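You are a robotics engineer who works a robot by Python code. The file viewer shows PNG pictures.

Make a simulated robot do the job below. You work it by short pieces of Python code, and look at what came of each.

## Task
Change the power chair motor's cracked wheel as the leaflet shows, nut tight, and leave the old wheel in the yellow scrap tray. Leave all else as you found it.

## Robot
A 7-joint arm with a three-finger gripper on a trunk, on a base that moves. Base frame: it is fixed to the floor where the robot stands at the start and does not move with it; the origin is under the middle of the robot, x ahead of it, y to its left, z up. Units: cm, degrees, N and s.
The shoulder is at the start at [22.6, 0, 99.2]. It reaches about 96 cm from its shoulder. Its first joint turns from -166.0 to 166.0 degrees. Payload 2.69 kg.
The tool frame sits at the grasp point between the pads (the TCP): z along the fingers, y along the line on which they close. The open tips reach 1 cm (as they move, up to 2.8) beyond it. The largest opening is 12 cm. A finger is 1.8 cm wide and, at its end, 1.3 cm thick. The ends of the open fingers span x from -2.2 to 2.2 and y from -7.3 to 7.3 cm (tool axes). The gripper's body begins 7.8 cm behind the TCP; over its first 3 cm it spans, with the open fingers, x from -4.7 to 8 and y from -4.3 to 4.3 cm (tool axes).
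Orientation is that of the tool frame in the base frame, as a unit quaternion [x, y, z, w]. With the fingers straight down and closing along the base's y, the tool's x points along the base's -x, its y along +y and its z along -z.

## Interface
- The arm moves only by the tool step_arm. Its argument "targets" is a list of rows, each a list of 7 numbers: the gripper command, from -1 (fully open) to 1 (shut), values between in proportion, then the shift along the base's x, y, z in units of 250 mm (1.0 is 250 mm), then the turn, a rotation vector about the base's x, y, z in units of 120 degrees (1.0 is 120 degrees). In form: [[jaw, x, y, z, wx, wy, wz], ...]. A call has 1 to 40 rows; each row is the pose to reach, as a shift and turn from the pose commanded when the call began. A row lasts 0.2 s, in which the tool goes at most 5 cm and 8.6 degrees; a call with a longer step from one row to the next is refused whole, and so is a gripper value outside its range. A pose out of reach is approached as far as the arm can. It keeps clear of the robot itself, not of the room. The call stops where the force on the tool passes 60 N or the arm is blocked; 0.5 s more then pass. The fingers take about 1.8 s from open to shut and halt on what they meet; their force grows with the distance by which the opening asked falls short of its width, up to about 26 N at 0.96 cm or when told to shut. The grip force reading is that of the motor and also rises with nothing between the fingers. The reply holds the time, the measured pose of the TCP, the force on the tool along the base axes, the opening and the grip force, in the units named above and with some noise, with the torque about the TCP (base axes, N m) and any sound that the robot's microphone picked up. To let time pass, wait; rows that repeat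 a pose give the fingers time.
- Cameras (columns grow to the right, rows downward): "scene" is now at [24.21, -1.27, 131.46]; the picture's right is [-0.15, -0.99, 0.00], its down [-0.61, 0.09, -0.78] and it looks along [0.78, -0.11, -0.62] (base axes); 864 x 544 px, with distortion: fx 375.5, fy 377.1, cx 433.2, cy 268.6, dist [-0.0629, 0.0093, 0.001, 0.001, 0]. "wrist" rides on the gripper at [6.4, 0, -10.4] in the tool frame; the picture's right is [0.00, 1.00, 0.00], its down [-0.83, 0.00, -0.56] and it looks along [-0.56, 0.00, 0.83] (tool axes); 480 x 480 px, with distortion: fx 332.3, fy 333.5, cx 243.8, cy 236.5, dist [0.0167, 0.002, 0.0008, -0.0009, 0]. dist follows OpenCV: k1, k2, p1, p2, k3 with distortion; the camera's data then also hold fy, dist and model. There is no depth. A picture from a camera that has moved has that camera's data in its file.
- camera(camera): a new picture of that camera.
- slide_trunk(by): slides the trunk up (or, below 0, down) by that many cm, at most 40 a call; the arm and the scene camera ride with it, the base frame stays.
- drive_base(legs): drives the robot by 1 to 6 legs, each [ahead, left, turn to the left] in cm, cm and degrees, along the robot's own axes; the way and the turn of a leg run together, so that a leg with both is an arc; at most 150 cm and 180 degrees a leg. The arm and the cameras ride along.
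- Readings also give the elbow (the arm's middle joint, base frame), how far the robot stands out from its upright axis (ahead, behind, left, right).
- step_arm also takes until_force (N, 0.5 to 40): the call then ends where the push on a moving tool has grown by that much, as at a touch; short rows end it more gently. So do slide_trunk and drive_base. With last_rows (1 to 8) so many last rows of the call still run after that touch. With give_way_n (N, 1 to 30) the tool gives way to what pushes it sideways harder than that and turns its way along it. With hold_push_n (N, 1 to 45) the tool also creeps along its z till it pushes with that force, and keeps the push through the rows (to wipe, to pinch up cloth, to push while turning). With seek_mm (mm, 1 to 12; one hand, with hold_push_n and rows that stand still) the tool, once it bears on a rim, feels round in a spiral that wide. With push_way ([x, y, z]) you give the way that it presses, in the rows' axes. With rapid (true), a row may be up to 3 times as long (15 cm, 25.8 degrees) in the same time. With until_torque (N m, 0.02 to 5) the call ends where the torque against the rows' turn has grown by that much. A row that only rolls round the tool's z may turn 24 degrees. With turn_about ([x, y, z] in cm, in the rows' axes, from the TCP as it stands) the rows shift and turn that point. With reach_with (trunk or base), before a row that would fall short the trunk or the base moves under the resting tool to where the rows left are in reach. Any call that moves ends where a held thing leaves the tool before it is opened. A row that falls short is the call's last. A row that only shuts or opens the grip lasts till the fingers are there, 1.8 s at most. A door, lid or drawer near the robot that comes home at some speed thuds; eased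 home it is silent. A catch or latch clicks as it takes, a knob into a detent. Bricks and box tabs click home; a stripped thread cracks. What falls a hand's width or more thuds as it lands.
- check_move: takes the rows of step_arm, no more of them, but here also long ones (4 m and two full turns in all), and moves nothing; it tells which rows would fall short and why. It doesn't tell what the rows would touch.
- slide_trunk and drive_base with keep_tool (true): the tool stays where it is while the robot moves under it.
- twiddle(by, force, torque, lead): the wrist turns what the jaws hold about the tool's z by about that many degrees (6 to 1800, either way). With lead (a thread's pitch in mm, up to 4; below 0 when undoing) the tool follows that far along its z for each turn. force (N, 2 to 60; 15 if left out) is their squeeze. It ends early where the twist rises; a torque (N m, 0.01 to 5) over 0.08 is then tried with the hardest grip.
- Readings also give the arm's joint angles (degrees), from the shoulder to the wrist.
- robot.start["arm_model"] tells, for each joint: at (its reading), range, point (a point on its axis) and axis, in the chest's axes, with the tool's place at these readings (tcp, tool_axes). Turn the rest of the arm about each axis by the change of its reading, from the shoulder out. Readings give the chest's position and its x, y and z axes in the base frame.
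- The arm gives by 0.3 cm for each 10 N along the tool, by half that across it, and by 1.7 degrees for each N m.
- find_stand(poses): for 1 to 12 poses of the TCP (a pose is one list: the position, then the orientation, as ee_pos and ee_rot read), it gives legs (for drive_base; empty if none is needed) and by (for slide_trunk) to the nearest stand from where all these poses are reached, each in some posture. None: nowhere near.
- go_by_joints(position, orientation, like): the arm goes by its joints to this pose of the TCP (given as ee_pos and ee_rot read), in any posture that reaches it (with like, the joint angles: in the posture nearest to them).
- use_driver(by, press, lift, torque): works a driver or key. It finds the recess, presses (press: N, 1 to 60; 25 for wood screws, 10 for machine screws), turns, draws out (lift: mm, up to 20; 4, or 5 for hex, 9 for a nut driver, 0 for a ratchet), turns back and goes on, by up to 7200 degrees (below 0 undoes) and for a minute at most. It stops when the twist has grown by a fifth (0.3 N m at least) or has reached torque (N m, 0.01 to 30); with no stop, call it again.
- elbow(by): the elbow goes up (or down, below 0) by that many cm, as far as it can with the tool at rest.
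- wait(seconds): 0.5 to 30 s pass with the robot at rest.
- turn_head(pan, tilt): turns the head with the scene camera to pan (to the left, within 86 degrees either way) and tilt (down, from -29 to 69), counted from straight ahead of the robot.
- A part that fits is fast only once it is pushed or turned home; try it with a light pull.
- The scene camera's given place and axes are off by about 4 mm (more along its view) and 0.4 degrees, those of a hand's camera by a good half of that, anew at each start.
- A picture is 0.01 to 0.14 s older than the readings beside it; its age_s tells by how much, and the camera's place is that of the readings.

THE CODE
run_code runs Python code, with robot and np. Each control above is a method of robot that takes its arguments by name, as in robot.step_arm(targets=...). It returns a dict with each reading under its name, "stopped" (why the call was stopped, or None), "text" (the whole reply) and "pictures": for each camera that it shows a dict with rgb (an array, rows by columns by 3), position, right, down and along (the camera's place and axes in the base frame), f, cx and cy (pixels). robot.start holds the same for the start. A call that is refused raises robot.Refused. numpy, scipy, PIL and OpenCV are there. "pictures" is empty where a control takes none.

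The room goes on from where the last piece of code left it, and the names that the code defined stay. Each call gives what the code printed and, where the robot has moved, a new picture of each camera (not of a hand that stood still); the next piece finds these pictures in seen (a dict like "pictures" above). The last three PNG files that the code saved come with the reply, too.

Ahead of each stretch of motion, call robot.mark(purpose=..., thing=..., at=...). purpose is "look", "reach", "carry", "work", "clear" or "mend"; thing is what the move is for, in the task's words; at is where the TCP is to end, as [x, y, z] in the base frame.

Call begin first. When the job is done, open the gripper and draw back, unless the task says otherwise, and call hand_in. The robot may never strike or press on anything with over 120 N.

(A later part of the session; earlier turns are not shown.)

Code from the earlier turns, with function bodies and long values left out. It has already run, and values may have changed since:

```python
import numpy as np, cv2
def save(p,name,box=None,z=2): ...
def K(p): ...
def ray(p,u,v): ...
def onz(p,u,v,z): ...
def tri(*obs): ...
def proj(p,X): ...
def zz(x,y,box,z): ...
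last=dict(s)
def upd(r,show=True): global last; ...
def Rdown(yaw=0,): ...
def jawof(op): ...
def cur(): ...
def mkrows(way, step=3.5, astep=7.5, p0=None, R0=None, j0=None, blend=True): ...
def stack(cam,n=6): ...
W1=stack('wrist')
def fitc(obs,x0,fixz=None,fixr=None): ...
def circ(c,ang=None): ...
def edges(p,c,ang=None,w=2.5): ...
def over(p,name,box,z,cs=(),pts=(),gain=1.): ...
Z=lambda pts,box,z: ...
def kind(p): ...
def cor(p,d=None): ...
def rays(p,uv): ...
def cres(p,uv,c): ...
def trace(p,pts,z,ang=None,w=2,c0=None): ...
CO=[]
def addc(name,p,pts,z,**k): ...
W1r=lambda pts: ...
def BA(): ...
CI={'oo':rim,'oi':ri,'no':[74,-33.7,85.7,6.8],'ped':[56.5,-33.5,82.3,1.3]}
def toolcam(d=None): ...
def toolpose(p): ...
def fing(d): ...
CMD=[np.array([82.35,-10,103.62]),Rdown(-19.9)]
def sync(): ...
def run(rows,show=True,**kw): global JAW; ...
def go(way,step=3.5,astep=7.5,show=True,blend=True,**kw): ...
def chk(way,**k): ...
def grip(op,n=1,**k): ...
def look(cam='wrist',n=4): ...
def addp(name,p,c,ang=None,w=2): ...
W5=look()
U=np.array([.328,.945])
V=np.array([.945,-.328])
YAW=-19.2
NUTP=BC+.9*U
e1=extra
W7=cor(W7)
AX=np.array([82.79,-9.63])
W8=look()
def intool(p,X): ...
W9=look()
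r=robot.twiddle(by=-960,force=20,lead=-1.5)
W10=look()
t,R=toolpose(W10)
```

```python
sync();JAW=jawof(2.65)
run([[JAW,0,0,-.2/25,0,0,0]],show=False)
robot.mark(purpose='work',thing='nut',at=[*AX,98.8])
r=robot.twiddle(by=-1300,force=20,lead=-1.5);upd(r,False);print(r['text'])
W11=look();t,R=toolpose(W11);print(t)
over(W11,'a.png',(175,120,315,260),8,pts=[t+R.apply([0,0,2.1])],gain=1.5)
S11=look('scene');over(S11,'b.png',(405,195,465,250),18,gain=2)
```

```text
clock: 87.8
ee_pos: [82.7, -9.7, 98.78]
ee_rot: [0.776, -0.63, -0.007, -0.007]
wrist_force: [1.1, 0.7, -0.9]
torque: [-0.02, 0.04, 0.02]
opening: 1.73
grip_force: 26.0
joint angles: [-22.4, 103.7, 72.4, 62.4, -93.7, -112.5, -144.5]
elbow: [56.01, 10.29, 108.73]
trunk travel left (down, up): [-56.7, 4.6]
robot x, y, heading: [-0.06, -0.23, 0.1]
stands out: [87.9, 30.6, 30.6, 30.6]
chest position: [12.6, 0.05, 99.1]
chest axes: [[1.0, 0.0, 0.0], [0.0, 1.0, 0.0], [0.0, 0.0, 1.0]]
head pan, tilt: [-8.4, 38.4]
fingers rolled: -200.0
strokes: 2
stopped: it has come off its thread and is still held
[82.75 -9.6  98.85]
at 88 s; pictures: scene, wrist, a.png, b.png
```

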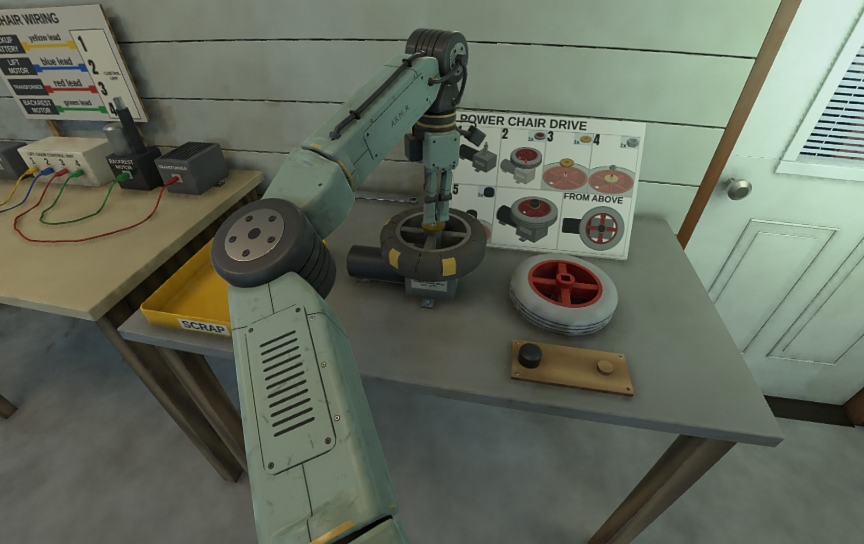

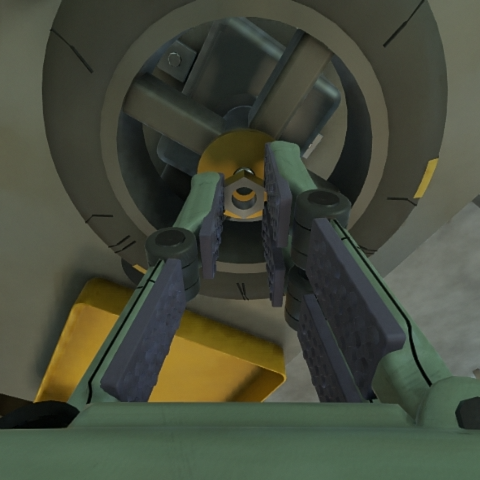

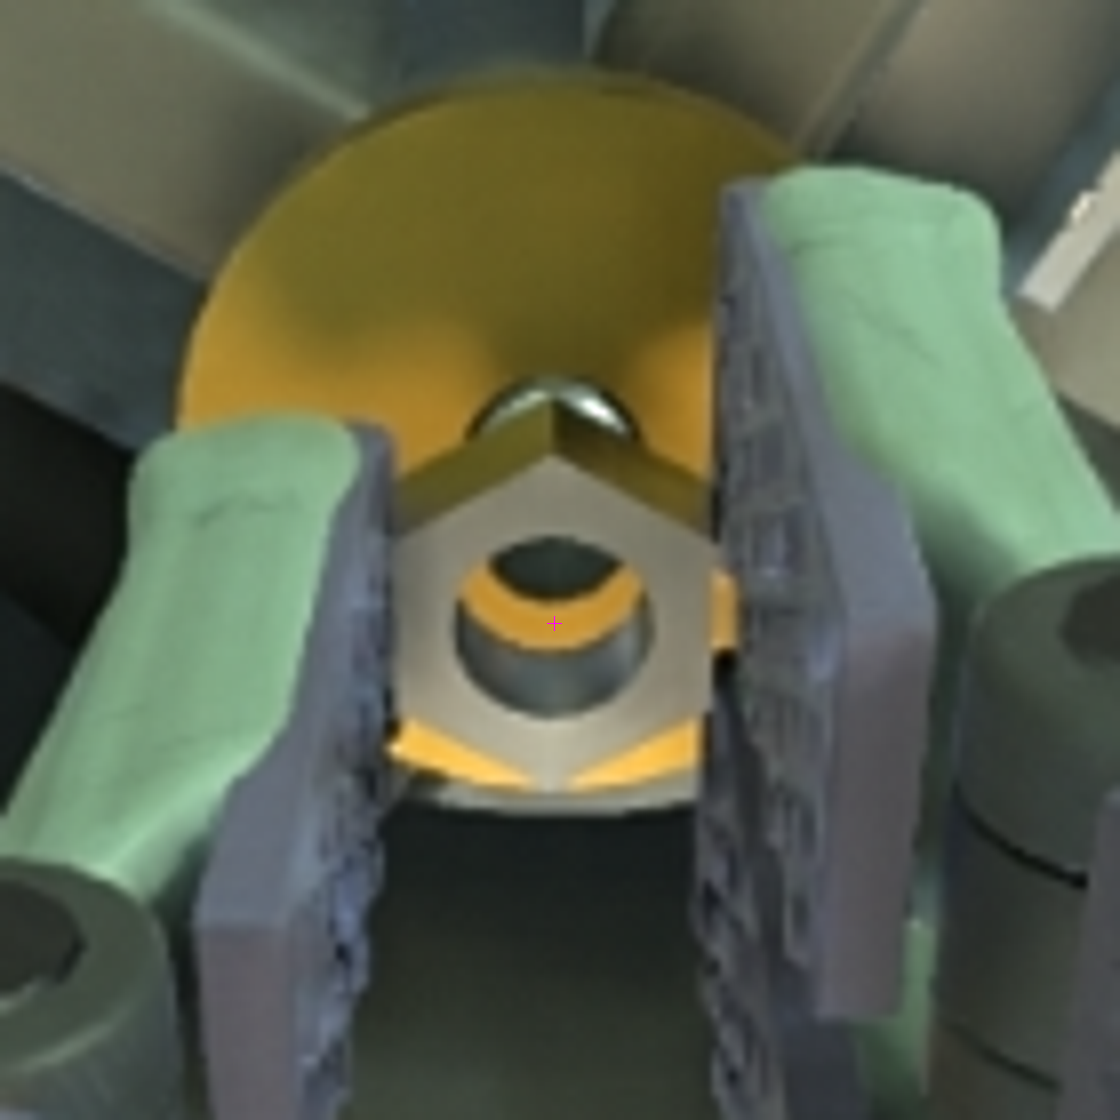

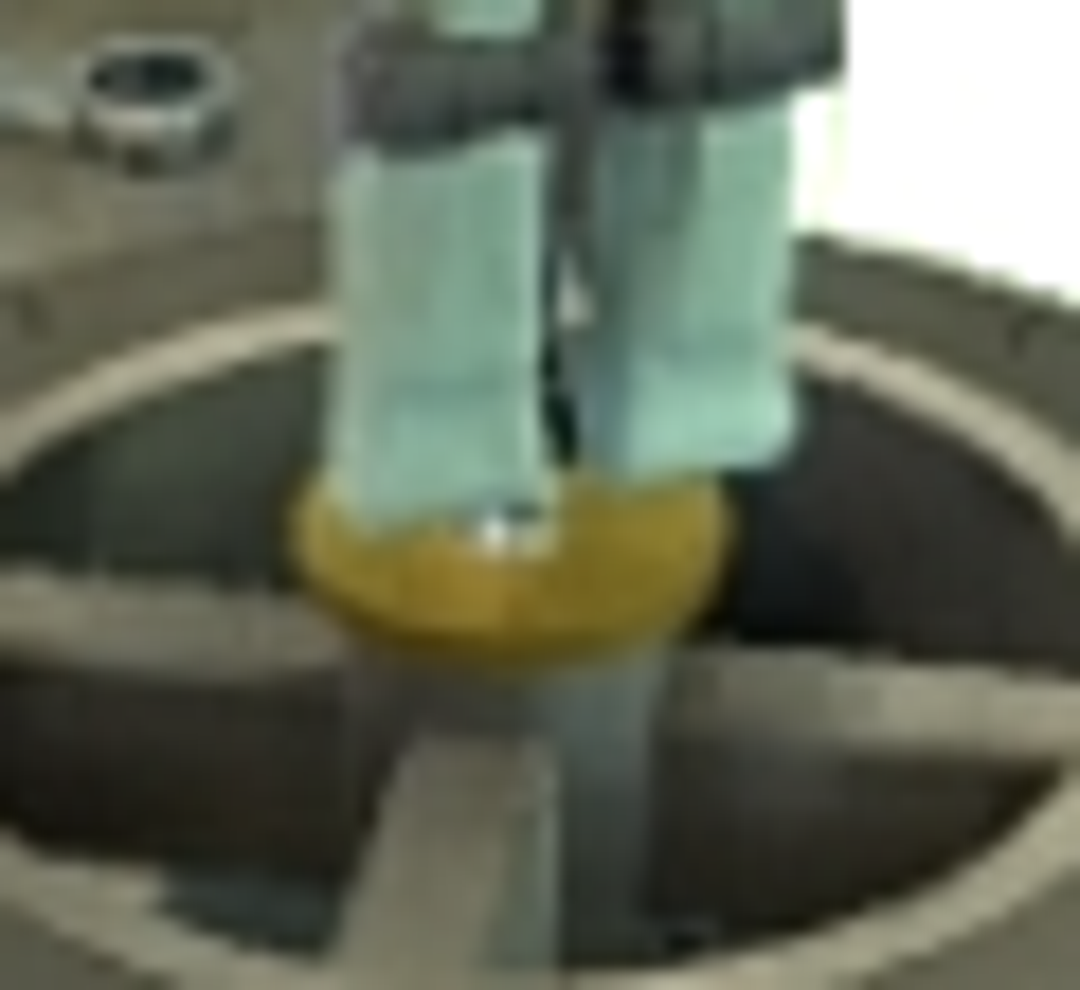

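```python
sync();CMD[0]=(CMD[0]+t)/2;JAW=jawof(0.6)
way=[([*AX,101.3],Rdown(90),None),([70,-19.5,100.5],Rdown(35),None),([*(NUTP+[1,.7]),91],Rdown(-10),None),([*NUTP,84.6],Rdown(YAW),None)]
chk(way)
robot.mark(purpose='carry',thing='nut',at=[*NUTP,83.7])
go(way)
W12=look();t,R=toolpose(W12);print(t)
over(W12,'a.png',(175,120,315,260),6,pts=[t+R.apply([0,0,2.1])],gain=1.5)
if last['opening']>1.5 and not last['stopped']:
    r=go([([*NUTP,83.1],None,None)],step=.2,until_force=2.5)
    W13=look();t,R=toolpose(W13);print(t)
    over(W13,'b.png',(175,120,315,260),6,pts=[t+R.apply([0,0,2.1])],gain=1.5)
```

```text
every row is in reach
{'stopped': None, 'clock': 92.0, 'ee_pos': [58.95, -27.99, 84.71], 'ee_rot': [0.167, 0.986, -0.002, 0.0], 'wrist_force': [0.3, -0.6, -0.5], 'torque': [-0.01, 0.02, -0.02], 'opening': 1.73, 'grip_force': 25.6, 'joint angles': [-18.7, 98.8, 82.3, 110.6, -101.0, -93.8, -73.5], 'elbow': [57.41, 7.96, 104.98]}
[ 59.   -27.98  84.67]
{'stopped': "stopped in row 7: the force on the tool changed by as much as was asked; the commanded pose now lies on the row's line, as far along as the tool got", 'clock': 93.9, 'ee_pos': [59.09, -27.99, 83.84], 'ee_rot': [0.166, 0.986, -0.003, 0.0], 'wrist_force': [0.4, 1.1, 0.4], 'torque': [-0.02, 0.03, -0.02], 'opening': 1.73, 'grip_force': 25.7, 'joint angles': [-18.7, 98.0, 83.0, 110.9, -100.1, -93.3, -73.8], 'elbow': [57.24, 8.12, 104.62]}
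[ 58.95 -27.94  83.85]
at 94 s; pictures: scene, wrist, a.png, b.png
```

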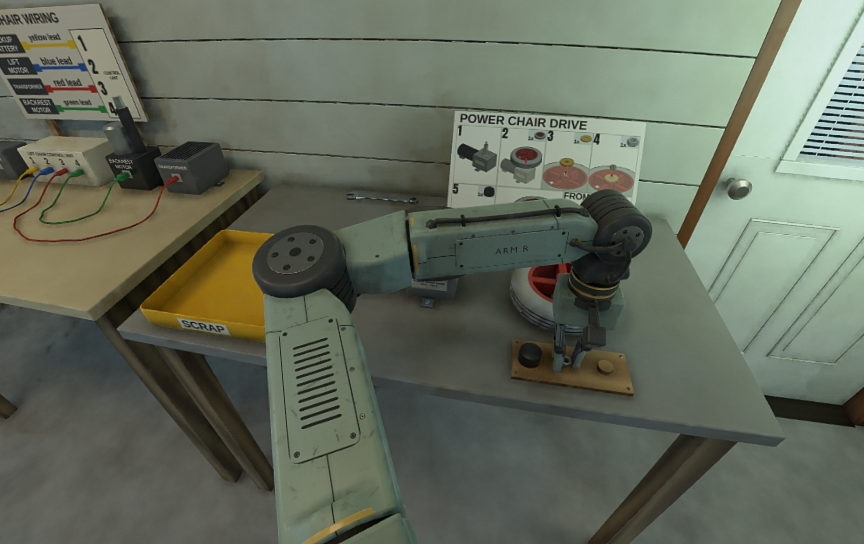

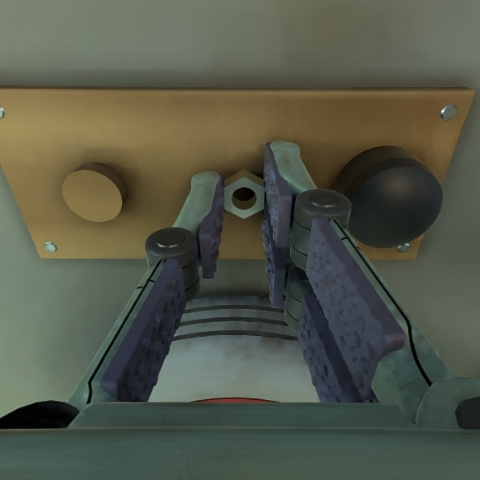

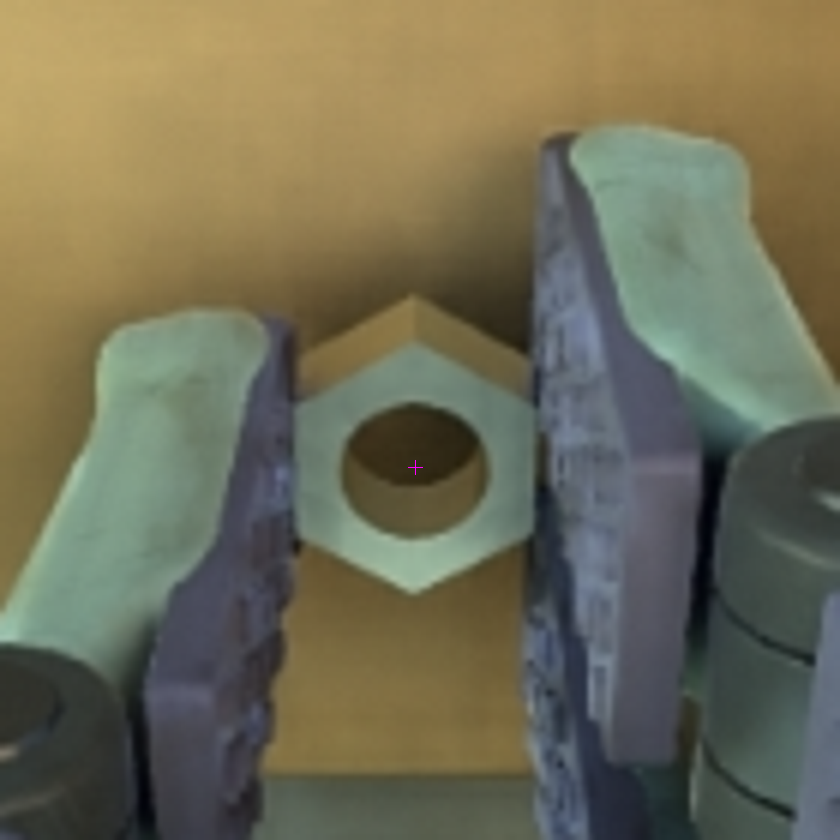

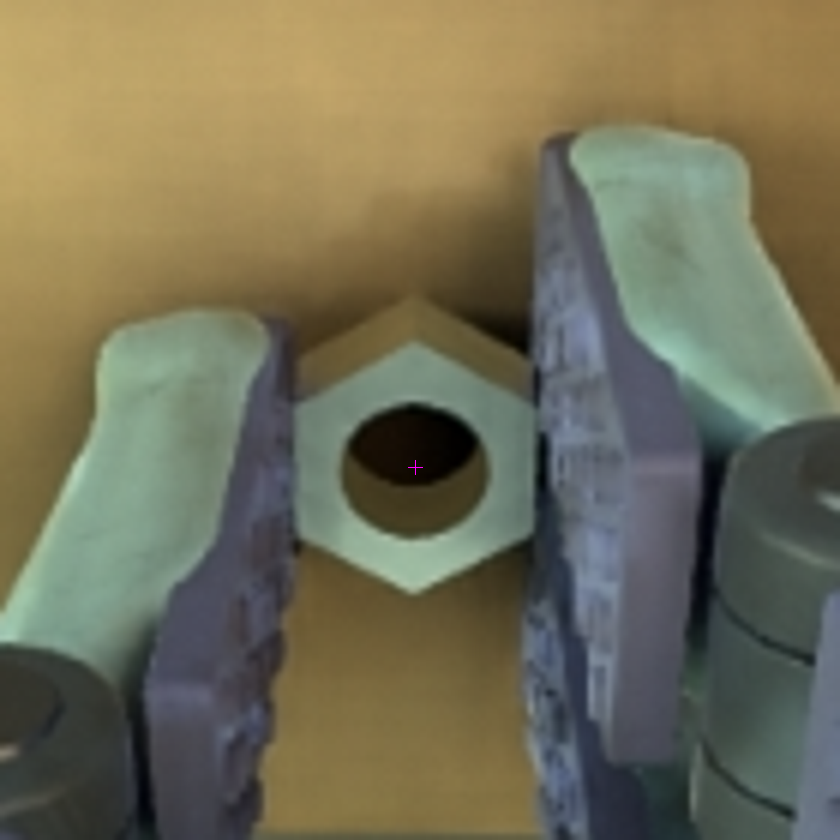

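```python
NUTSET=(t+np.array(last['ee_pos']))/2;print(NUTSET)
addp('ped',W13,CI['ped']);addp('ped',W12,CI['ped'])
CMD[0]=np.array([*NUTP,NUTSET[2]]);CMD[1]=Rdown(YAW)
robot.mark(purpose='clear',thing='nut',at=[*NUTP,89])
grip(2.9,show=False)
W14=look()
robot.mark(purpose='reach',thing='washer',at=[*AX,96.5])
go([([*NUTP,90],None,None),([68,-21,100.5],None,jawof(5)),([*(AX-[1.5,1]),101.2],None,jawof(5.8)),([*AX,99.5],None,None),([*AX,96.55],None,None)],step=3.2)
W15=look();t,R=toolpose(W15);print(t)
S15=look('scene')
over(W15,'a.png',(150,110,340,300),6,cs=[[*AX,94.63,2.2]],pts=[t+R.apply([0,0,t[2]-94.63])],gain=1.5)
over(S15,'b.png',(405,195,465,250),18,gain=2)
```

```text
[ 59.02 -27.97  83.85]
ped 72 [ 56.88 -34.02  81.7    1.21]
ped 72 [ 56.9  -34.06  81.7    1.21]
{'stopped': None, 'clock': 98.3, 'ee_pos': [82.77, -9.55, 96.52], 'ee_rot': [0.169, 0.986, -0.002, 0.0], 'wrist_force': [0.0, 0.3, -0.4], 'torque': [0.01, -0.01, 0.02], 'opening': 5.73, 'grip_force': 0.2, 'joint angles': [-25.0, 105.9, 79.4, 65.2, -100.6, -105.8, -23.7], 'elbow': [55.12, 11.35, 109.54]}
[82.78 -9.72 96.48]
at 98 s; pictures: scene, wrist, a.png, b.png
```

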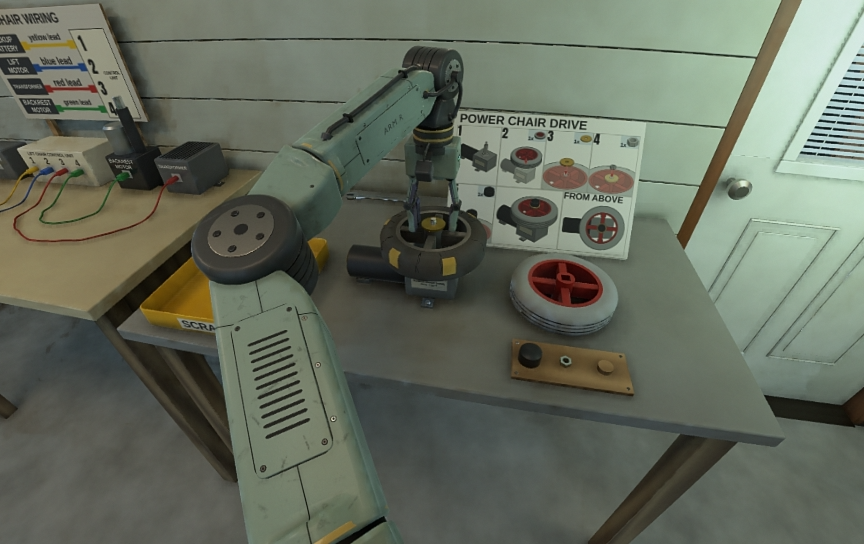

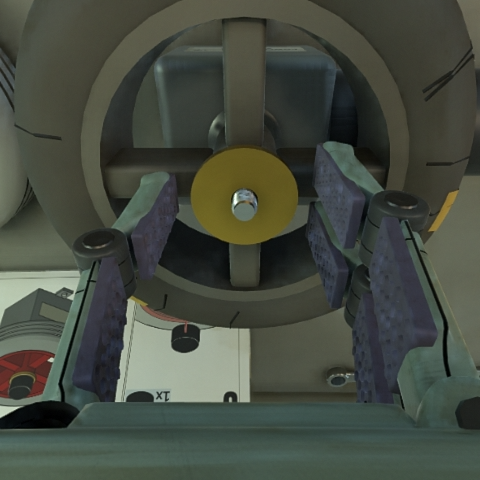

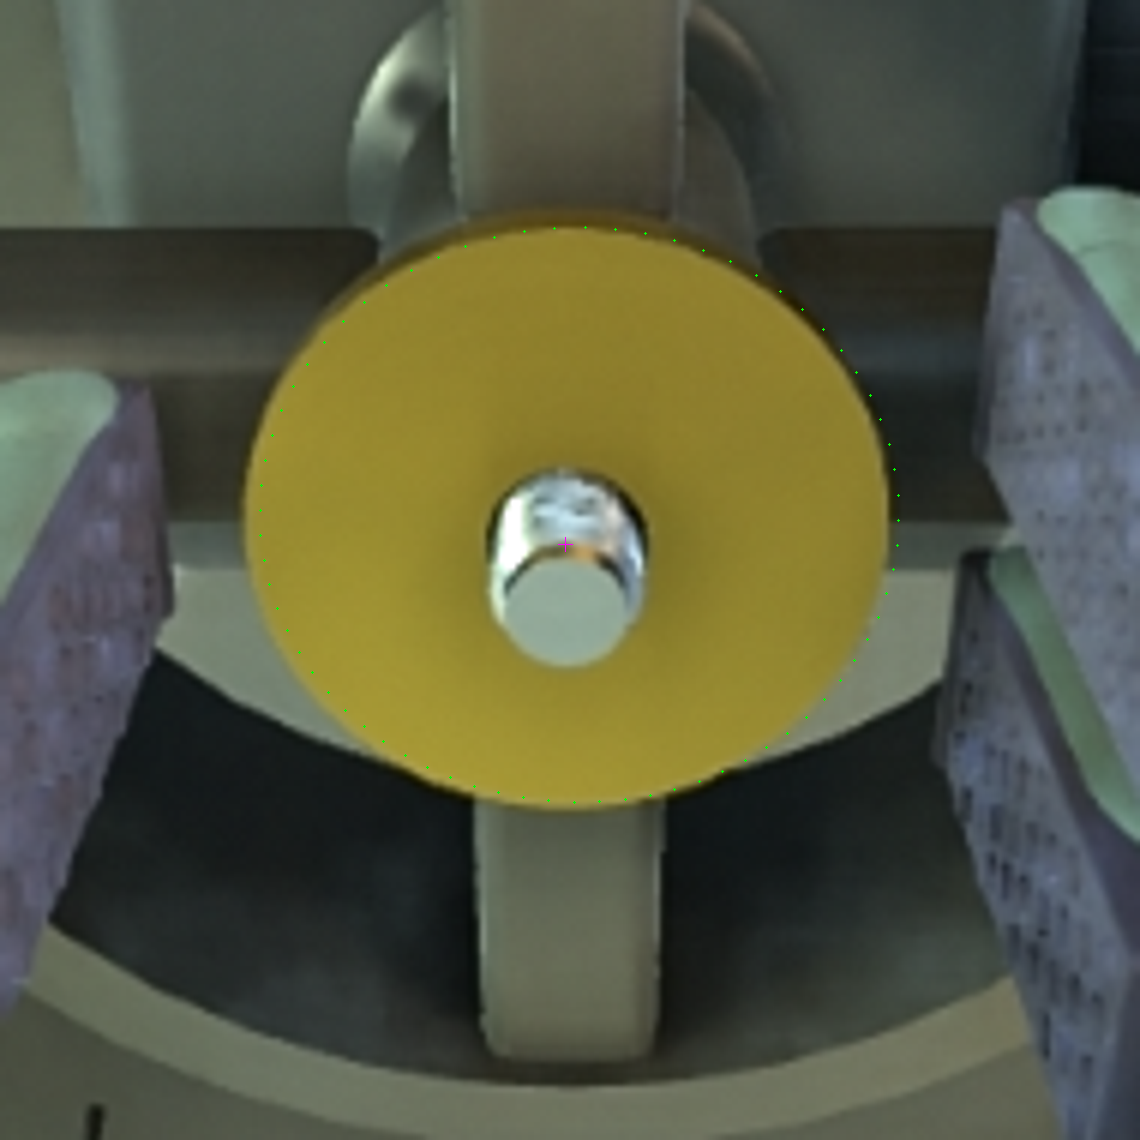

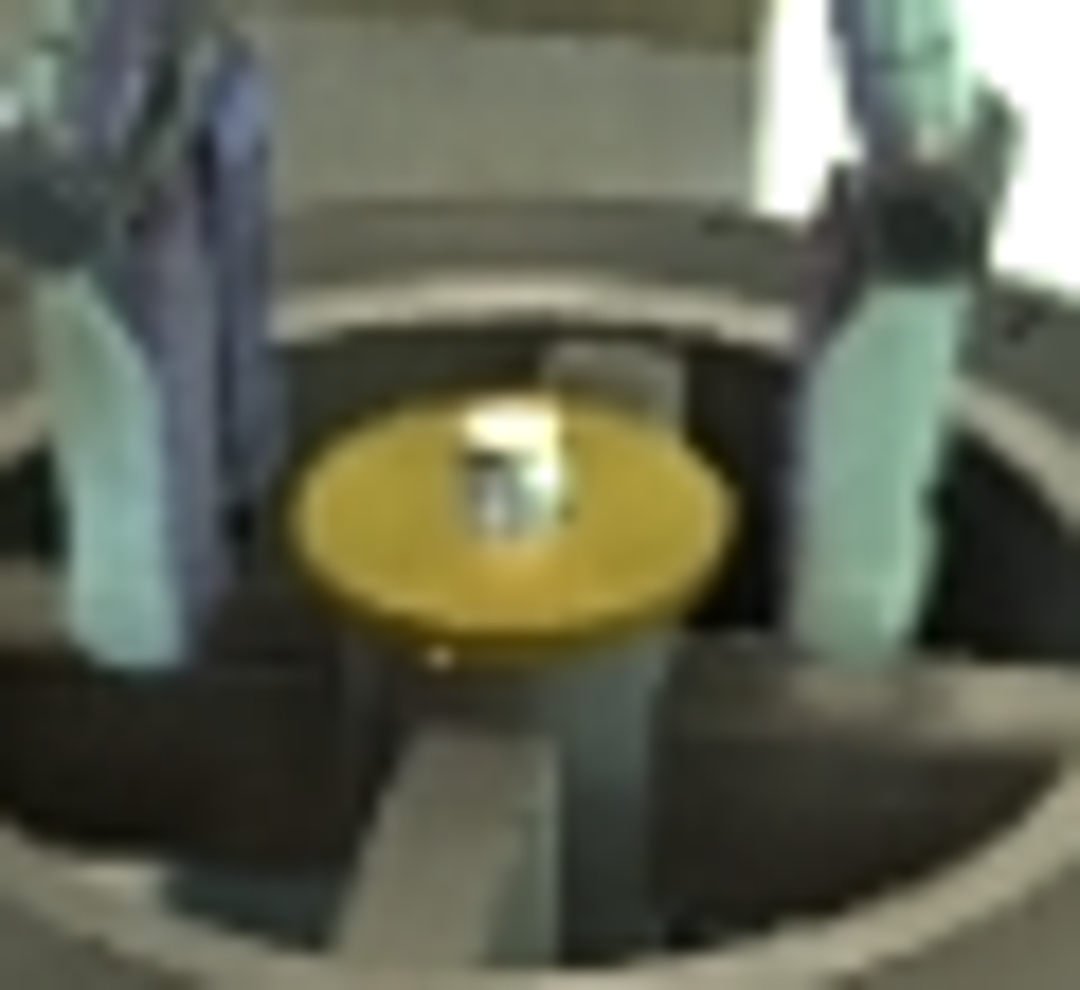

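```python
grip(3.75,2)
W16=look();WASHG=CMD[0].copy()
robot.mark(purpose='carry',thing='washer',at=[56.89,-34.04,83.9])
go([([*AX,99.8],None,None)],step=.7,until_force=8)
W17=look();t,R=toolpose(W17);print(t)
over(W16,'a.png',(150,110,340,300),4,gain=1.5)
over(W17,'b.png',(150,110,340,300),4,gain=1.5)
```

```text
{'stopped': None, 'clock': 99.2, 'ee_pos': [82.77, -9.57, 96.53], 'ee_rot': [0.169, 0.986, -0.002, 0.0], 'wrist_force': [-0.2, 0.4, 0.1], 'torque': [-0.03, -0.03, -0.02], 'opening': 4.29, 'grip_force': 11.2, 'joint angles': [-25.0, 105.8, 79.4, 65.1, -100.6, -105.8, -23.7], 'elbow': [55.12, 11.35, 109.54]}
{'stopped': None, 'clock': 101.1, 'ee_pos': [82.91, -9.78, 99.82], 'ee_rot': [0.169, 0.986, -0.002, 0.0], 'wrist_force': [0.3, -0.3, -0.6], 'torque': [0.01, -0.01, 0.02], 'opening': 4.29, 'grip_force': 12.5, 'joint angles': [-23.3, 108.1, 77.8, 61.1, -100.9, -108.8, -22.2], 'elbow': [55.23, 10.29, 110.71]}
[82.76 -9.7  99.7 ]
at 101 s; pictures: scene, wrist, a.png, b.png
```

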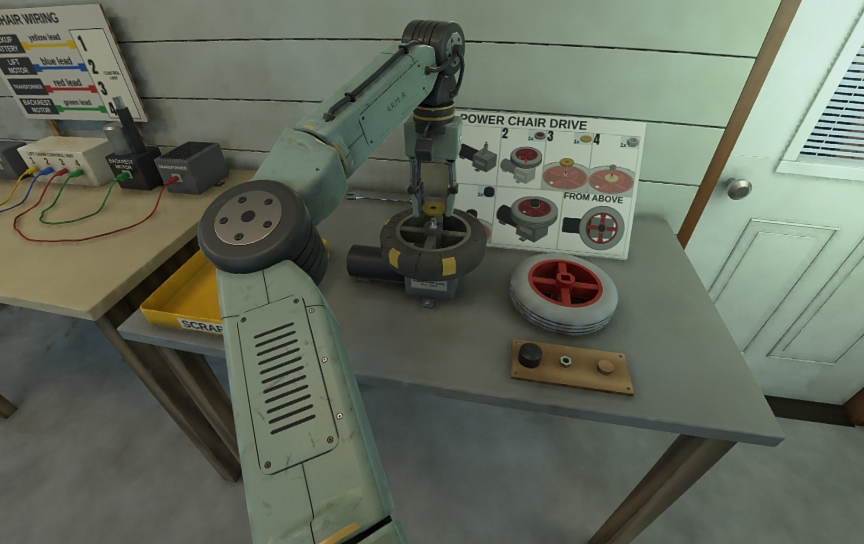

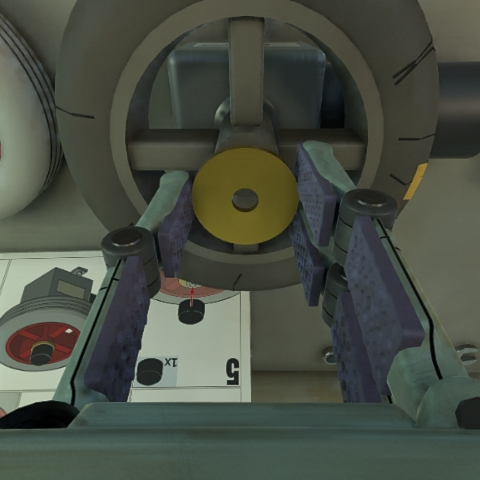

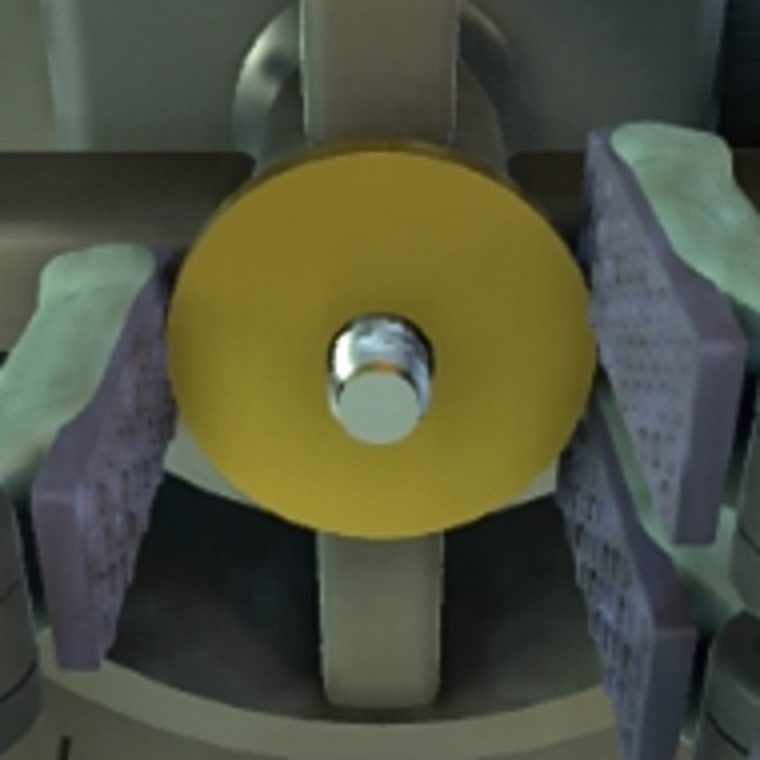

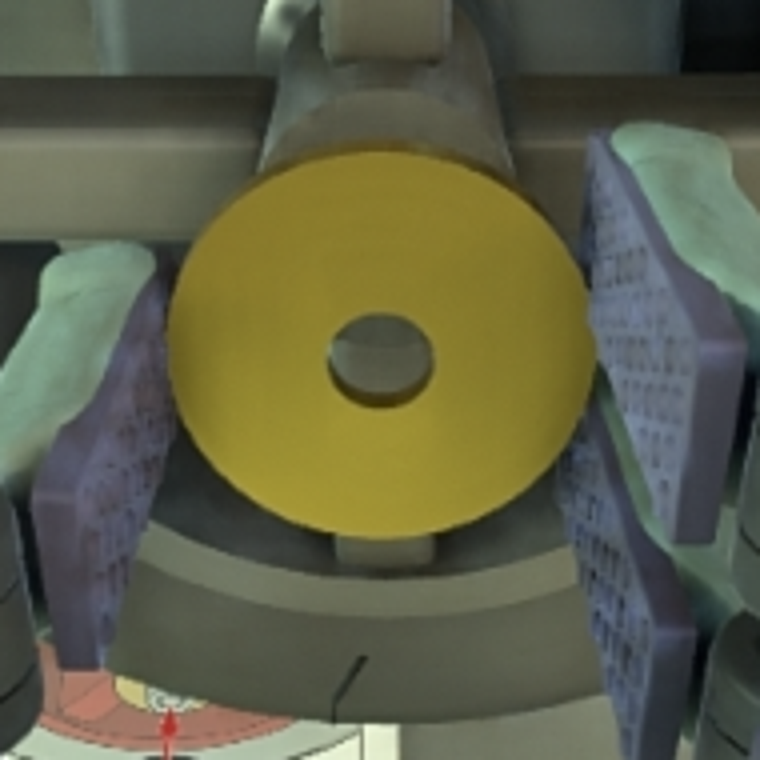

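```python
PED=np.array([56.89,-34.04])
way=[([76,-16,101],None,None),([67,-24.5,99.5],None,None),([*(PED+[1,1]),91],None,None),([*PED,84.8],None,None)]
go(way)
if not last['stopped']:
    r=go([([*PED,83.4],None,None)],step=.2,until_force=2.)
W18=look();t,R=toolpose(W18);print(t)
S18=look('scene')
over(W18,'a.png',(150,110,340,300),4,gain=1.5)
over(S18,'b.png',(560,320,650,400),10,gain=1.5)
o,d=ray(W15,*zz(570,1062,(150,110),6))
for z in(92.4,92.6,92.8,93): print(z,np.linalg.norm((o+d*(z-o[2])/d[2])[:2]-AX))
o,d=ray(W15,*zz(570,1086,(150,110),6));print(np.linalg.norm((o+d*(93.37-o[2])/d[2])[:2]-AX))
W1c=cor(W1)
print(fitc([(W1c,W1r([(834,930),(945,940),(888,881),(891,986)]))],[74.4,-33.8,85.7,1.7],fixz=85.74))
X=np.array([onz(W1c,*q,85.74) for q in W1r([(864,904),(916,909),(915,960),(861,955)])]);print(X,X.mean(0),np.linalg.norm(X-np.roll(X,1,0),axis=1))
```

```text
{'stopped': None, 'clock': 104.5, 'ee_pos': [56.88, -34.02, 84.7], 'ee_rot': [0.168, 0.986, 0.0, -0.001], 'wrist_force': [-0.3, -0.5, 0.3], 'torque': [0.01, -0.02, 0.04], 'opening': 4.29, 'grip_force': 11.3, 'joint angles': [-9.1, 103.1, 86.2, 105.4, -103.7, -90.1, -77.4], 'elbow': [57.72, 2.07, 107.44]}
{'stopped': "stopped in row 7: the force on the tool changed by as much as was asked; the commanded pose now lies on the row's line, as far along as the tool got", 'clock': 106.5, 'ee_pos': [56.77, -34.08, 83.81], 'ee_rot': [0.168, 0.986, -0.001, -0.001], 'wrist_force': [0.1, -0.3, 0.3], 'torque': [0.03, -0.02, 0.01], 'opening': 4.29, 'grip_force': 12.1, 'joint angles': [-9.1, 102.3, 86.8, 105.7, -102.8, -89.6, -77.5], 'elbow': [57.81, 2.39, 106.68]}
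[ 56.87 -34.    83.7 ]
92.4 6.8470338867108795
92.6 6.664652411808939
92.8 6.482271080646054
93 6.299889905705933
6.256019130754177
(array([ 74.4 , -33.77,  85.74,   1.73]), 0.004)
[[ 75.46 -33.27  85.74]
 [ 74.96 -34.84  85.74]
 [ 73.36 -34.27  85.74]
 [ 73.86 -32.69  85.74]] [ 74.41 -33.76  85.74] [1.71 1.64 1.7  1.66]
at 106 s; pictures: scene, wrist, a.png, b.png
```

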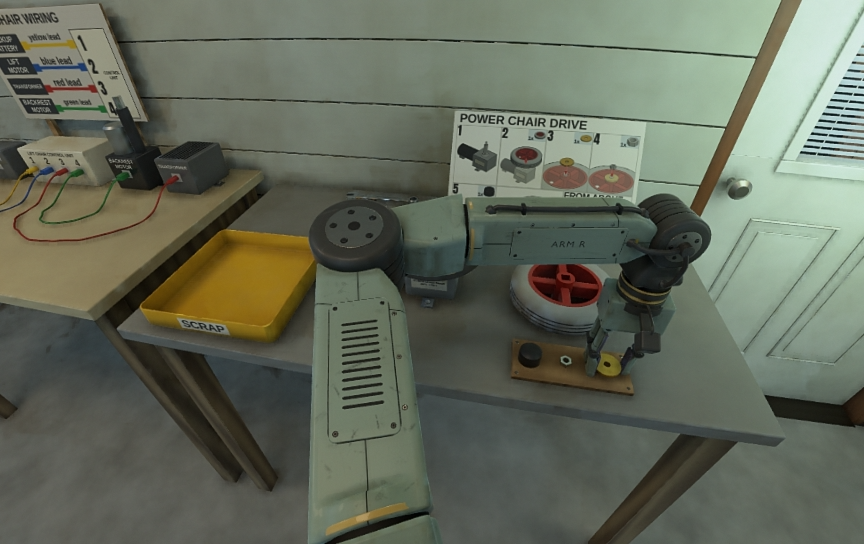

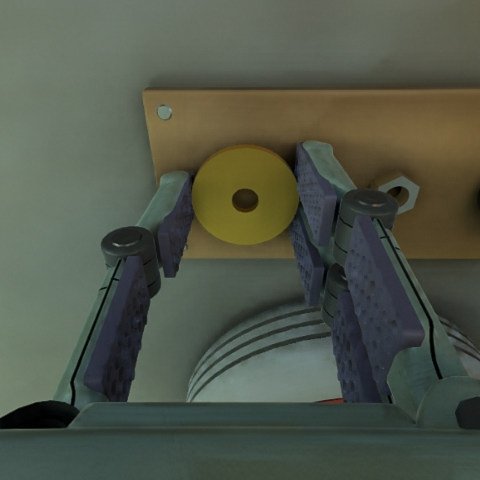

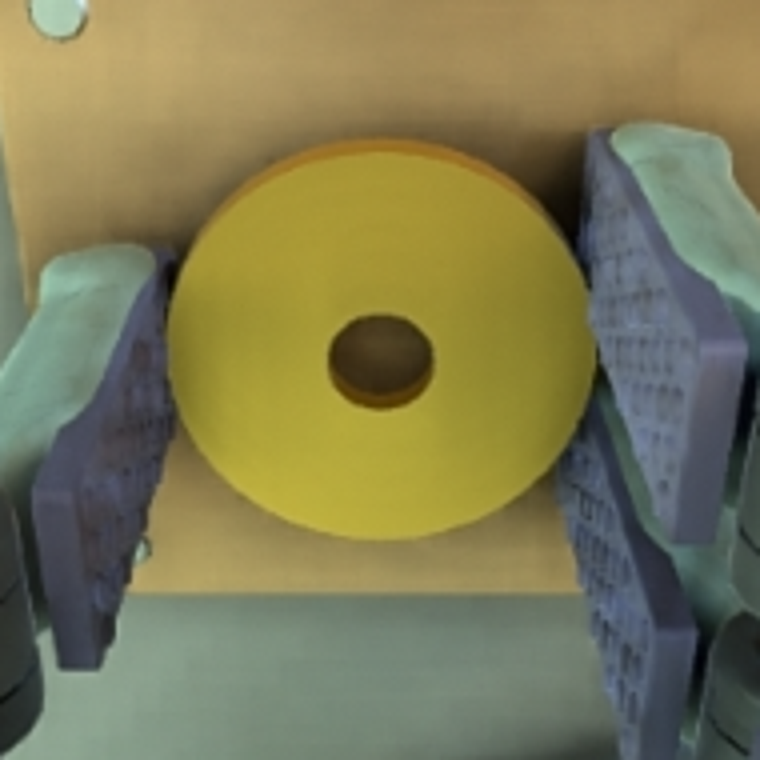

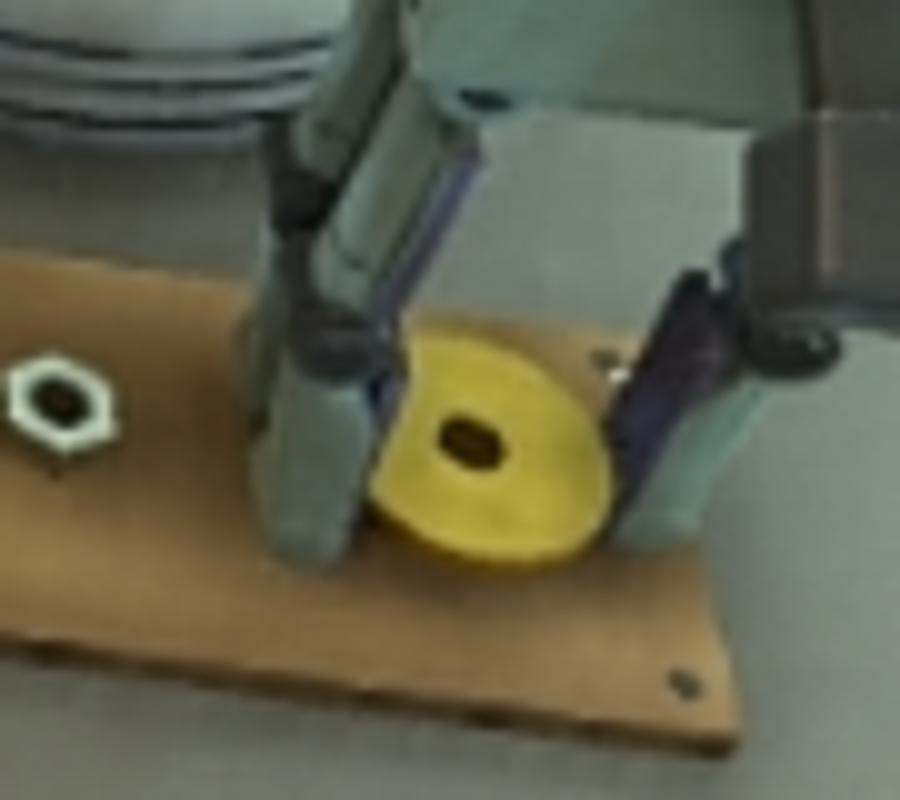

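```python
WASHSET=(t+np.array(last['ee_pos']))/2;print(WASHSET)
over(S18,'c.png',(120,210,340,360),6,gain=1.3)
CMD[0]=np.array([*PED,WASHSET[2]+.03]);CMD[1]=Rdown(YAW)
robot.mark(purpose='clear',thing='washer',at=[*PED,89])
grip(5.5,show=False)
robot.mark(purpose='reach',thing='cracked wheel',at=[*AX,95.95])
go([([*PED,90],None,None),([67,-24.5,100],None,None),([*(AX-[1.5,1]),101.2],None,jawof(5.2)),([*AX,99.5],None,jawof(5)),([*AX,96.0],None,None)],step=3.2)
W19=look();t,R=toolpose(W19);print(t)
S19=look('scene')
over(W19,'a.png',(150,110,340,300),6,cs=[[*AX,94.3,1.73]],pts=[t+R.apply([0,0,t[2]-94.3])],gain=1.8)
over(S19,'b.png',(405,195,465,250),18,gain=2)
```

```text
[ 56.82 -34.04  83.75]
{'stopped': None, 'clock': 111.0, 'ee_pos': [82.78, -9.67, 96.08], 'ee_rot': [0.169, 0.986, -0.002, 0.001], 'wrist_force': [0.5, 0.8, -0.1], 'torque': [-0.01, -0.01, 0.01], 'opening': 5.2, 'grip_force': 0.0, 'joint angles': [-25.1, 105.0, 78.5, 65.7, -99.5, -106.2, -24.0], 'elbow': [55.29, 11.57, 108.88]}
[82.81 -9.74 96.11]
at 111 s; pictures: scene, wrist, c.png, a.png, b.png
```

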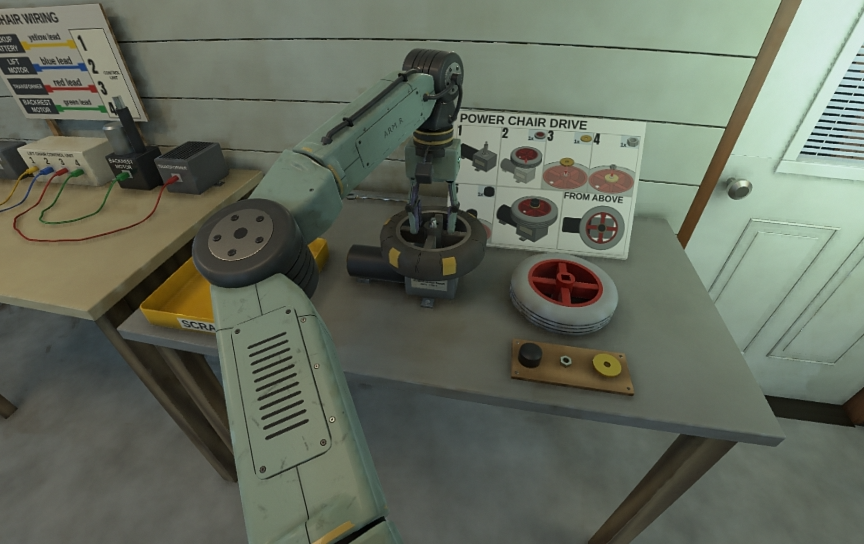

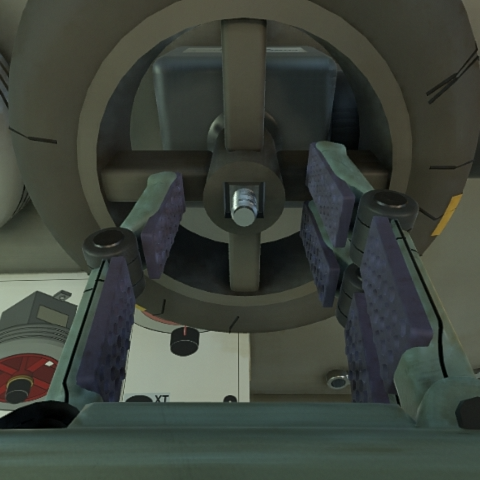

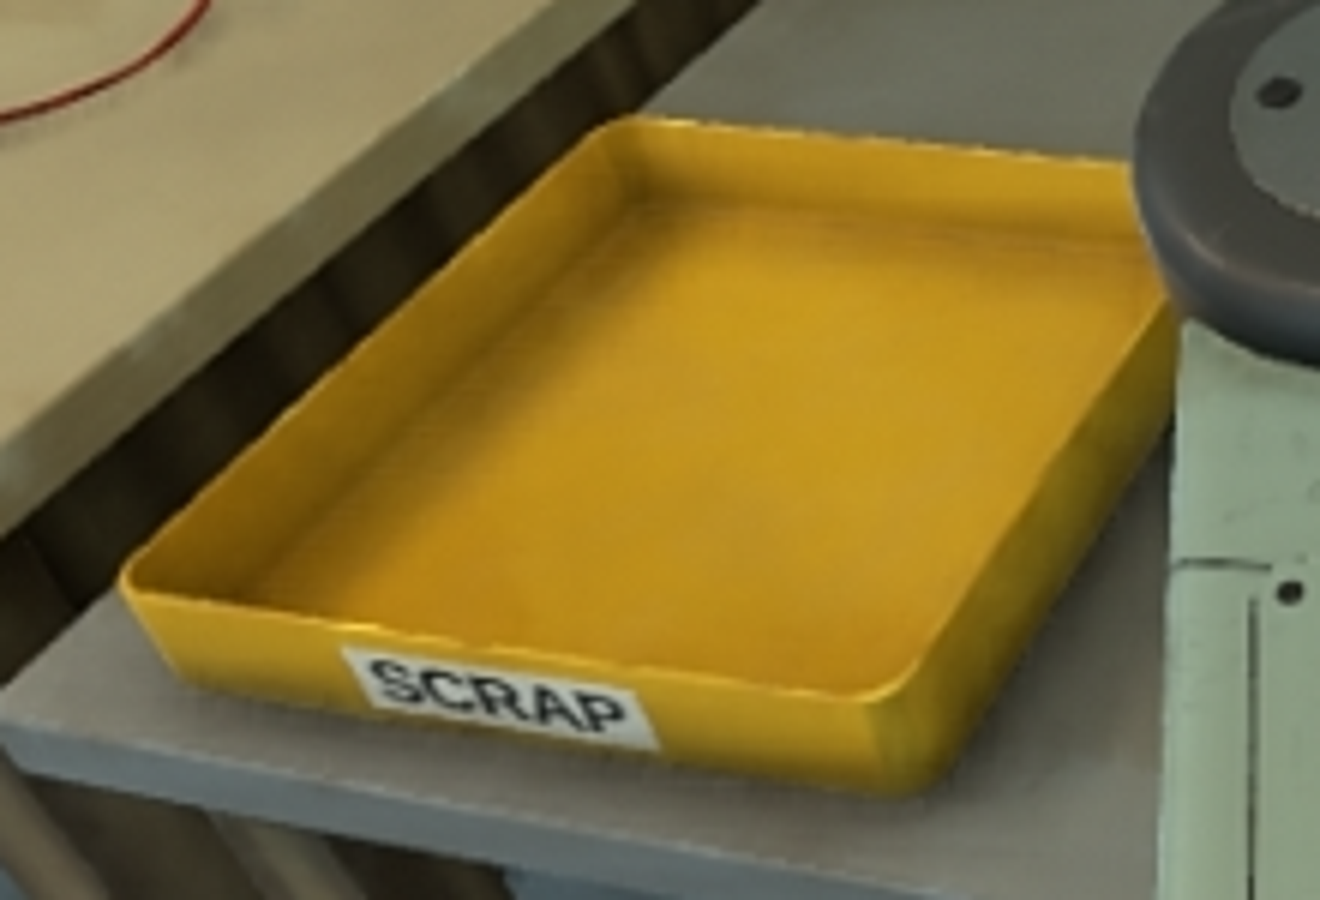

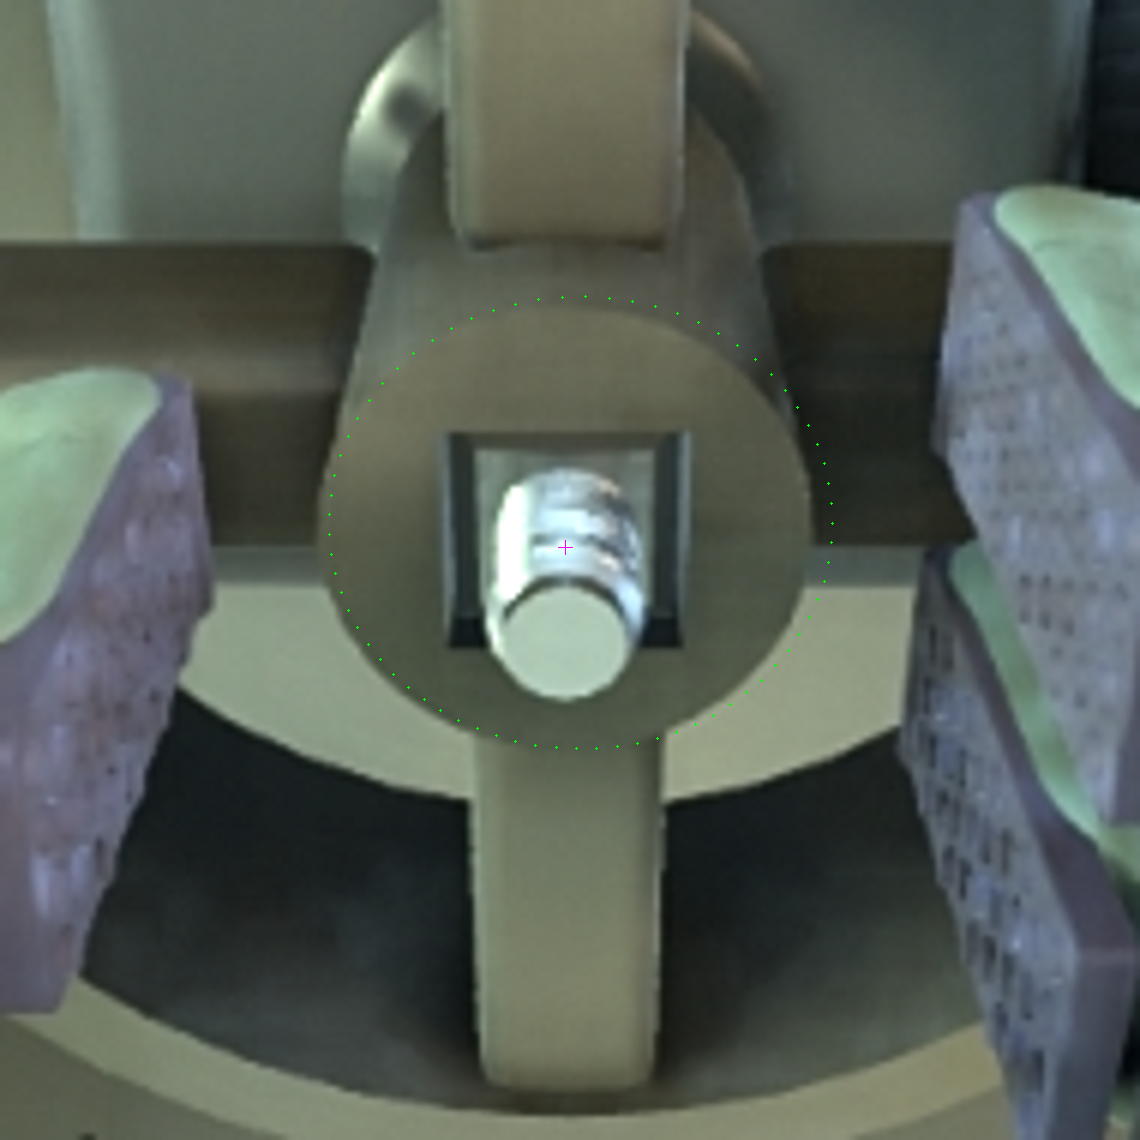

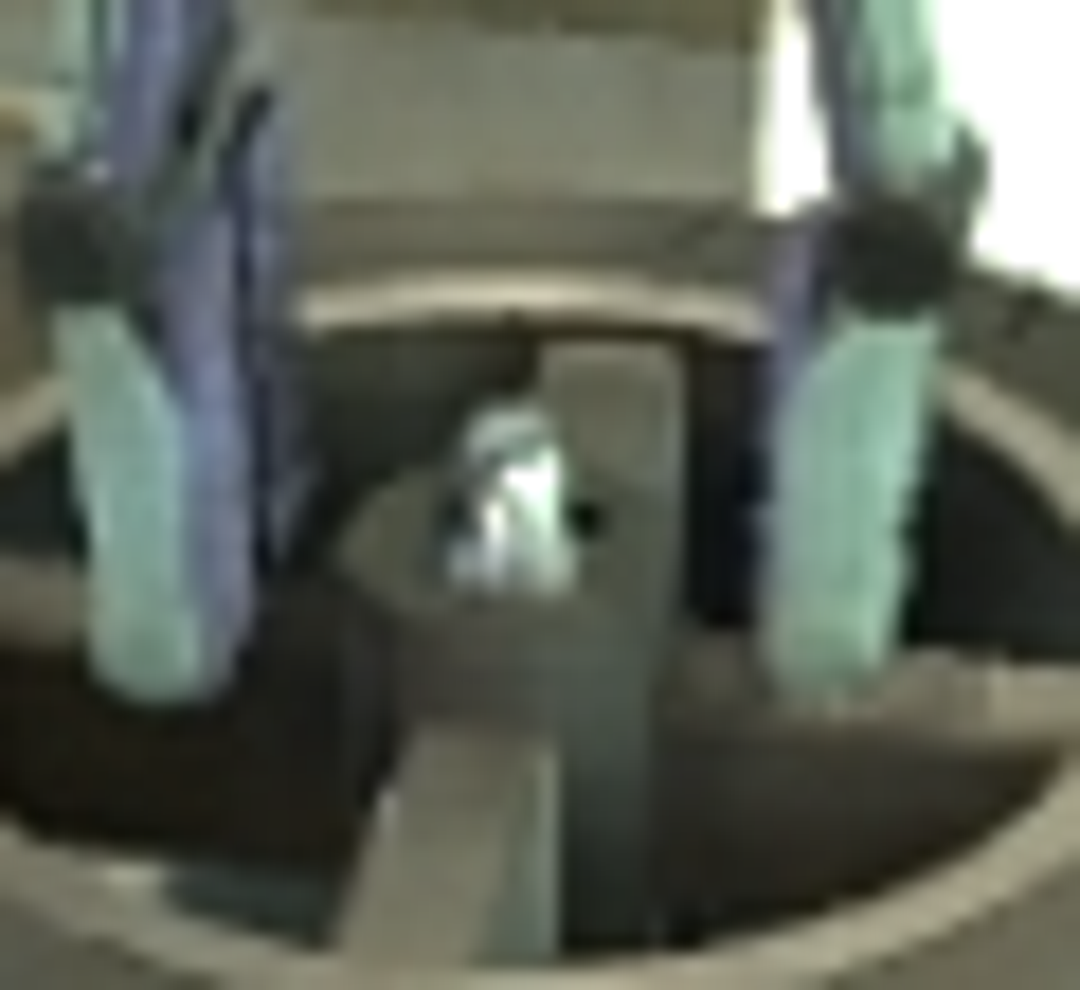

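```python
bt=(120,210)
print('bottom',[onz(S18,*zz(*q,bt,6),80.0) for q in[(185,683),(900,797),(1168,432)]])
for z in(83.5,84,84.5):
    X=np.array([onz(S18,*zz(*q,bt,6),z) for q in[(108,585),(893,705),(615,112),(1165,300),(1130,165)]]);print(z,(X[:,:2]@U).round(1),(X[:,:2]@V).round(1))
X=np.array([onz(S18,*zz(*q,bt,6),80) for q in[(185,683),(900,797),(1168,432)]]);print((X[:,:2]@U).round(1),(X[:,:2]@V).round(1))
for z in(84,88,92):
    X=np.array([onz(S18,*zz(*q,bt,6),z) for q in[(0,460),(550,0)]]);print('other bench',z,(X[:,:2]@U).round(1),(X[:,:2]@V).round(1))
X=np.array([onz(W11,*q,84) for q in[(88,277),(289,378)]]);print((X[:,:2]@U).round(1),(X[:,:2]@V).round(1))
X=np.array([onz(S18,*zz(*q,bt,6),84) for q in[(893,705),(615,112)]]);TR=X.mean(0)[:2];print(TR)
chk([([*AX,104.8],None,None),([*TR,102],Rdown(0),None),([*TR,88],None,None)])
```

```text
bottom [array([79. , 45.4, 80. ]), array([71.19, 21.35, 80.  ]), array([87.  , 15.02, 80.  ])]
83.5 [70.3 43.  71.  43.5 48.5] [60.3 60.8 87.7 80.2 87.9]
84 [69.6 42.6 70.4 43.1 48.1] [59.9 60.4 87.  79.6 87.3]
84.5 [69.  42.2 69.7 42.7 47.6] [59.5 60.  86.4 79.  86.6]
[68.8 43.5 42.7] [59.8 60.3 77.3]
other bench 84 [78.1 79. ] [64.2 94.6]
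other bench 88 [72.1 72.8] [60.7 88.5]
other bench 92 [66.  66.7] [57.2 82.4]
[39.9 43.5] [86.6 59.2]
[88.14 29.18]
would fall short: row 13, 14, 15, 16, 17, 18, 19, 20 (row 13: the arm is stretched; short by 3.2 cm and 2.0 degrees; no clear posture reaches the last pose from here; it does with the base 10.0 cm ahead and 0.0 to the left; it does with the tool turned by [11.0, -11.0, 0.0] degrees about the base axes; with reach_with the robot looks for a place from which the rows are in reach)
at 111 s; pictures: scene, wrist
```

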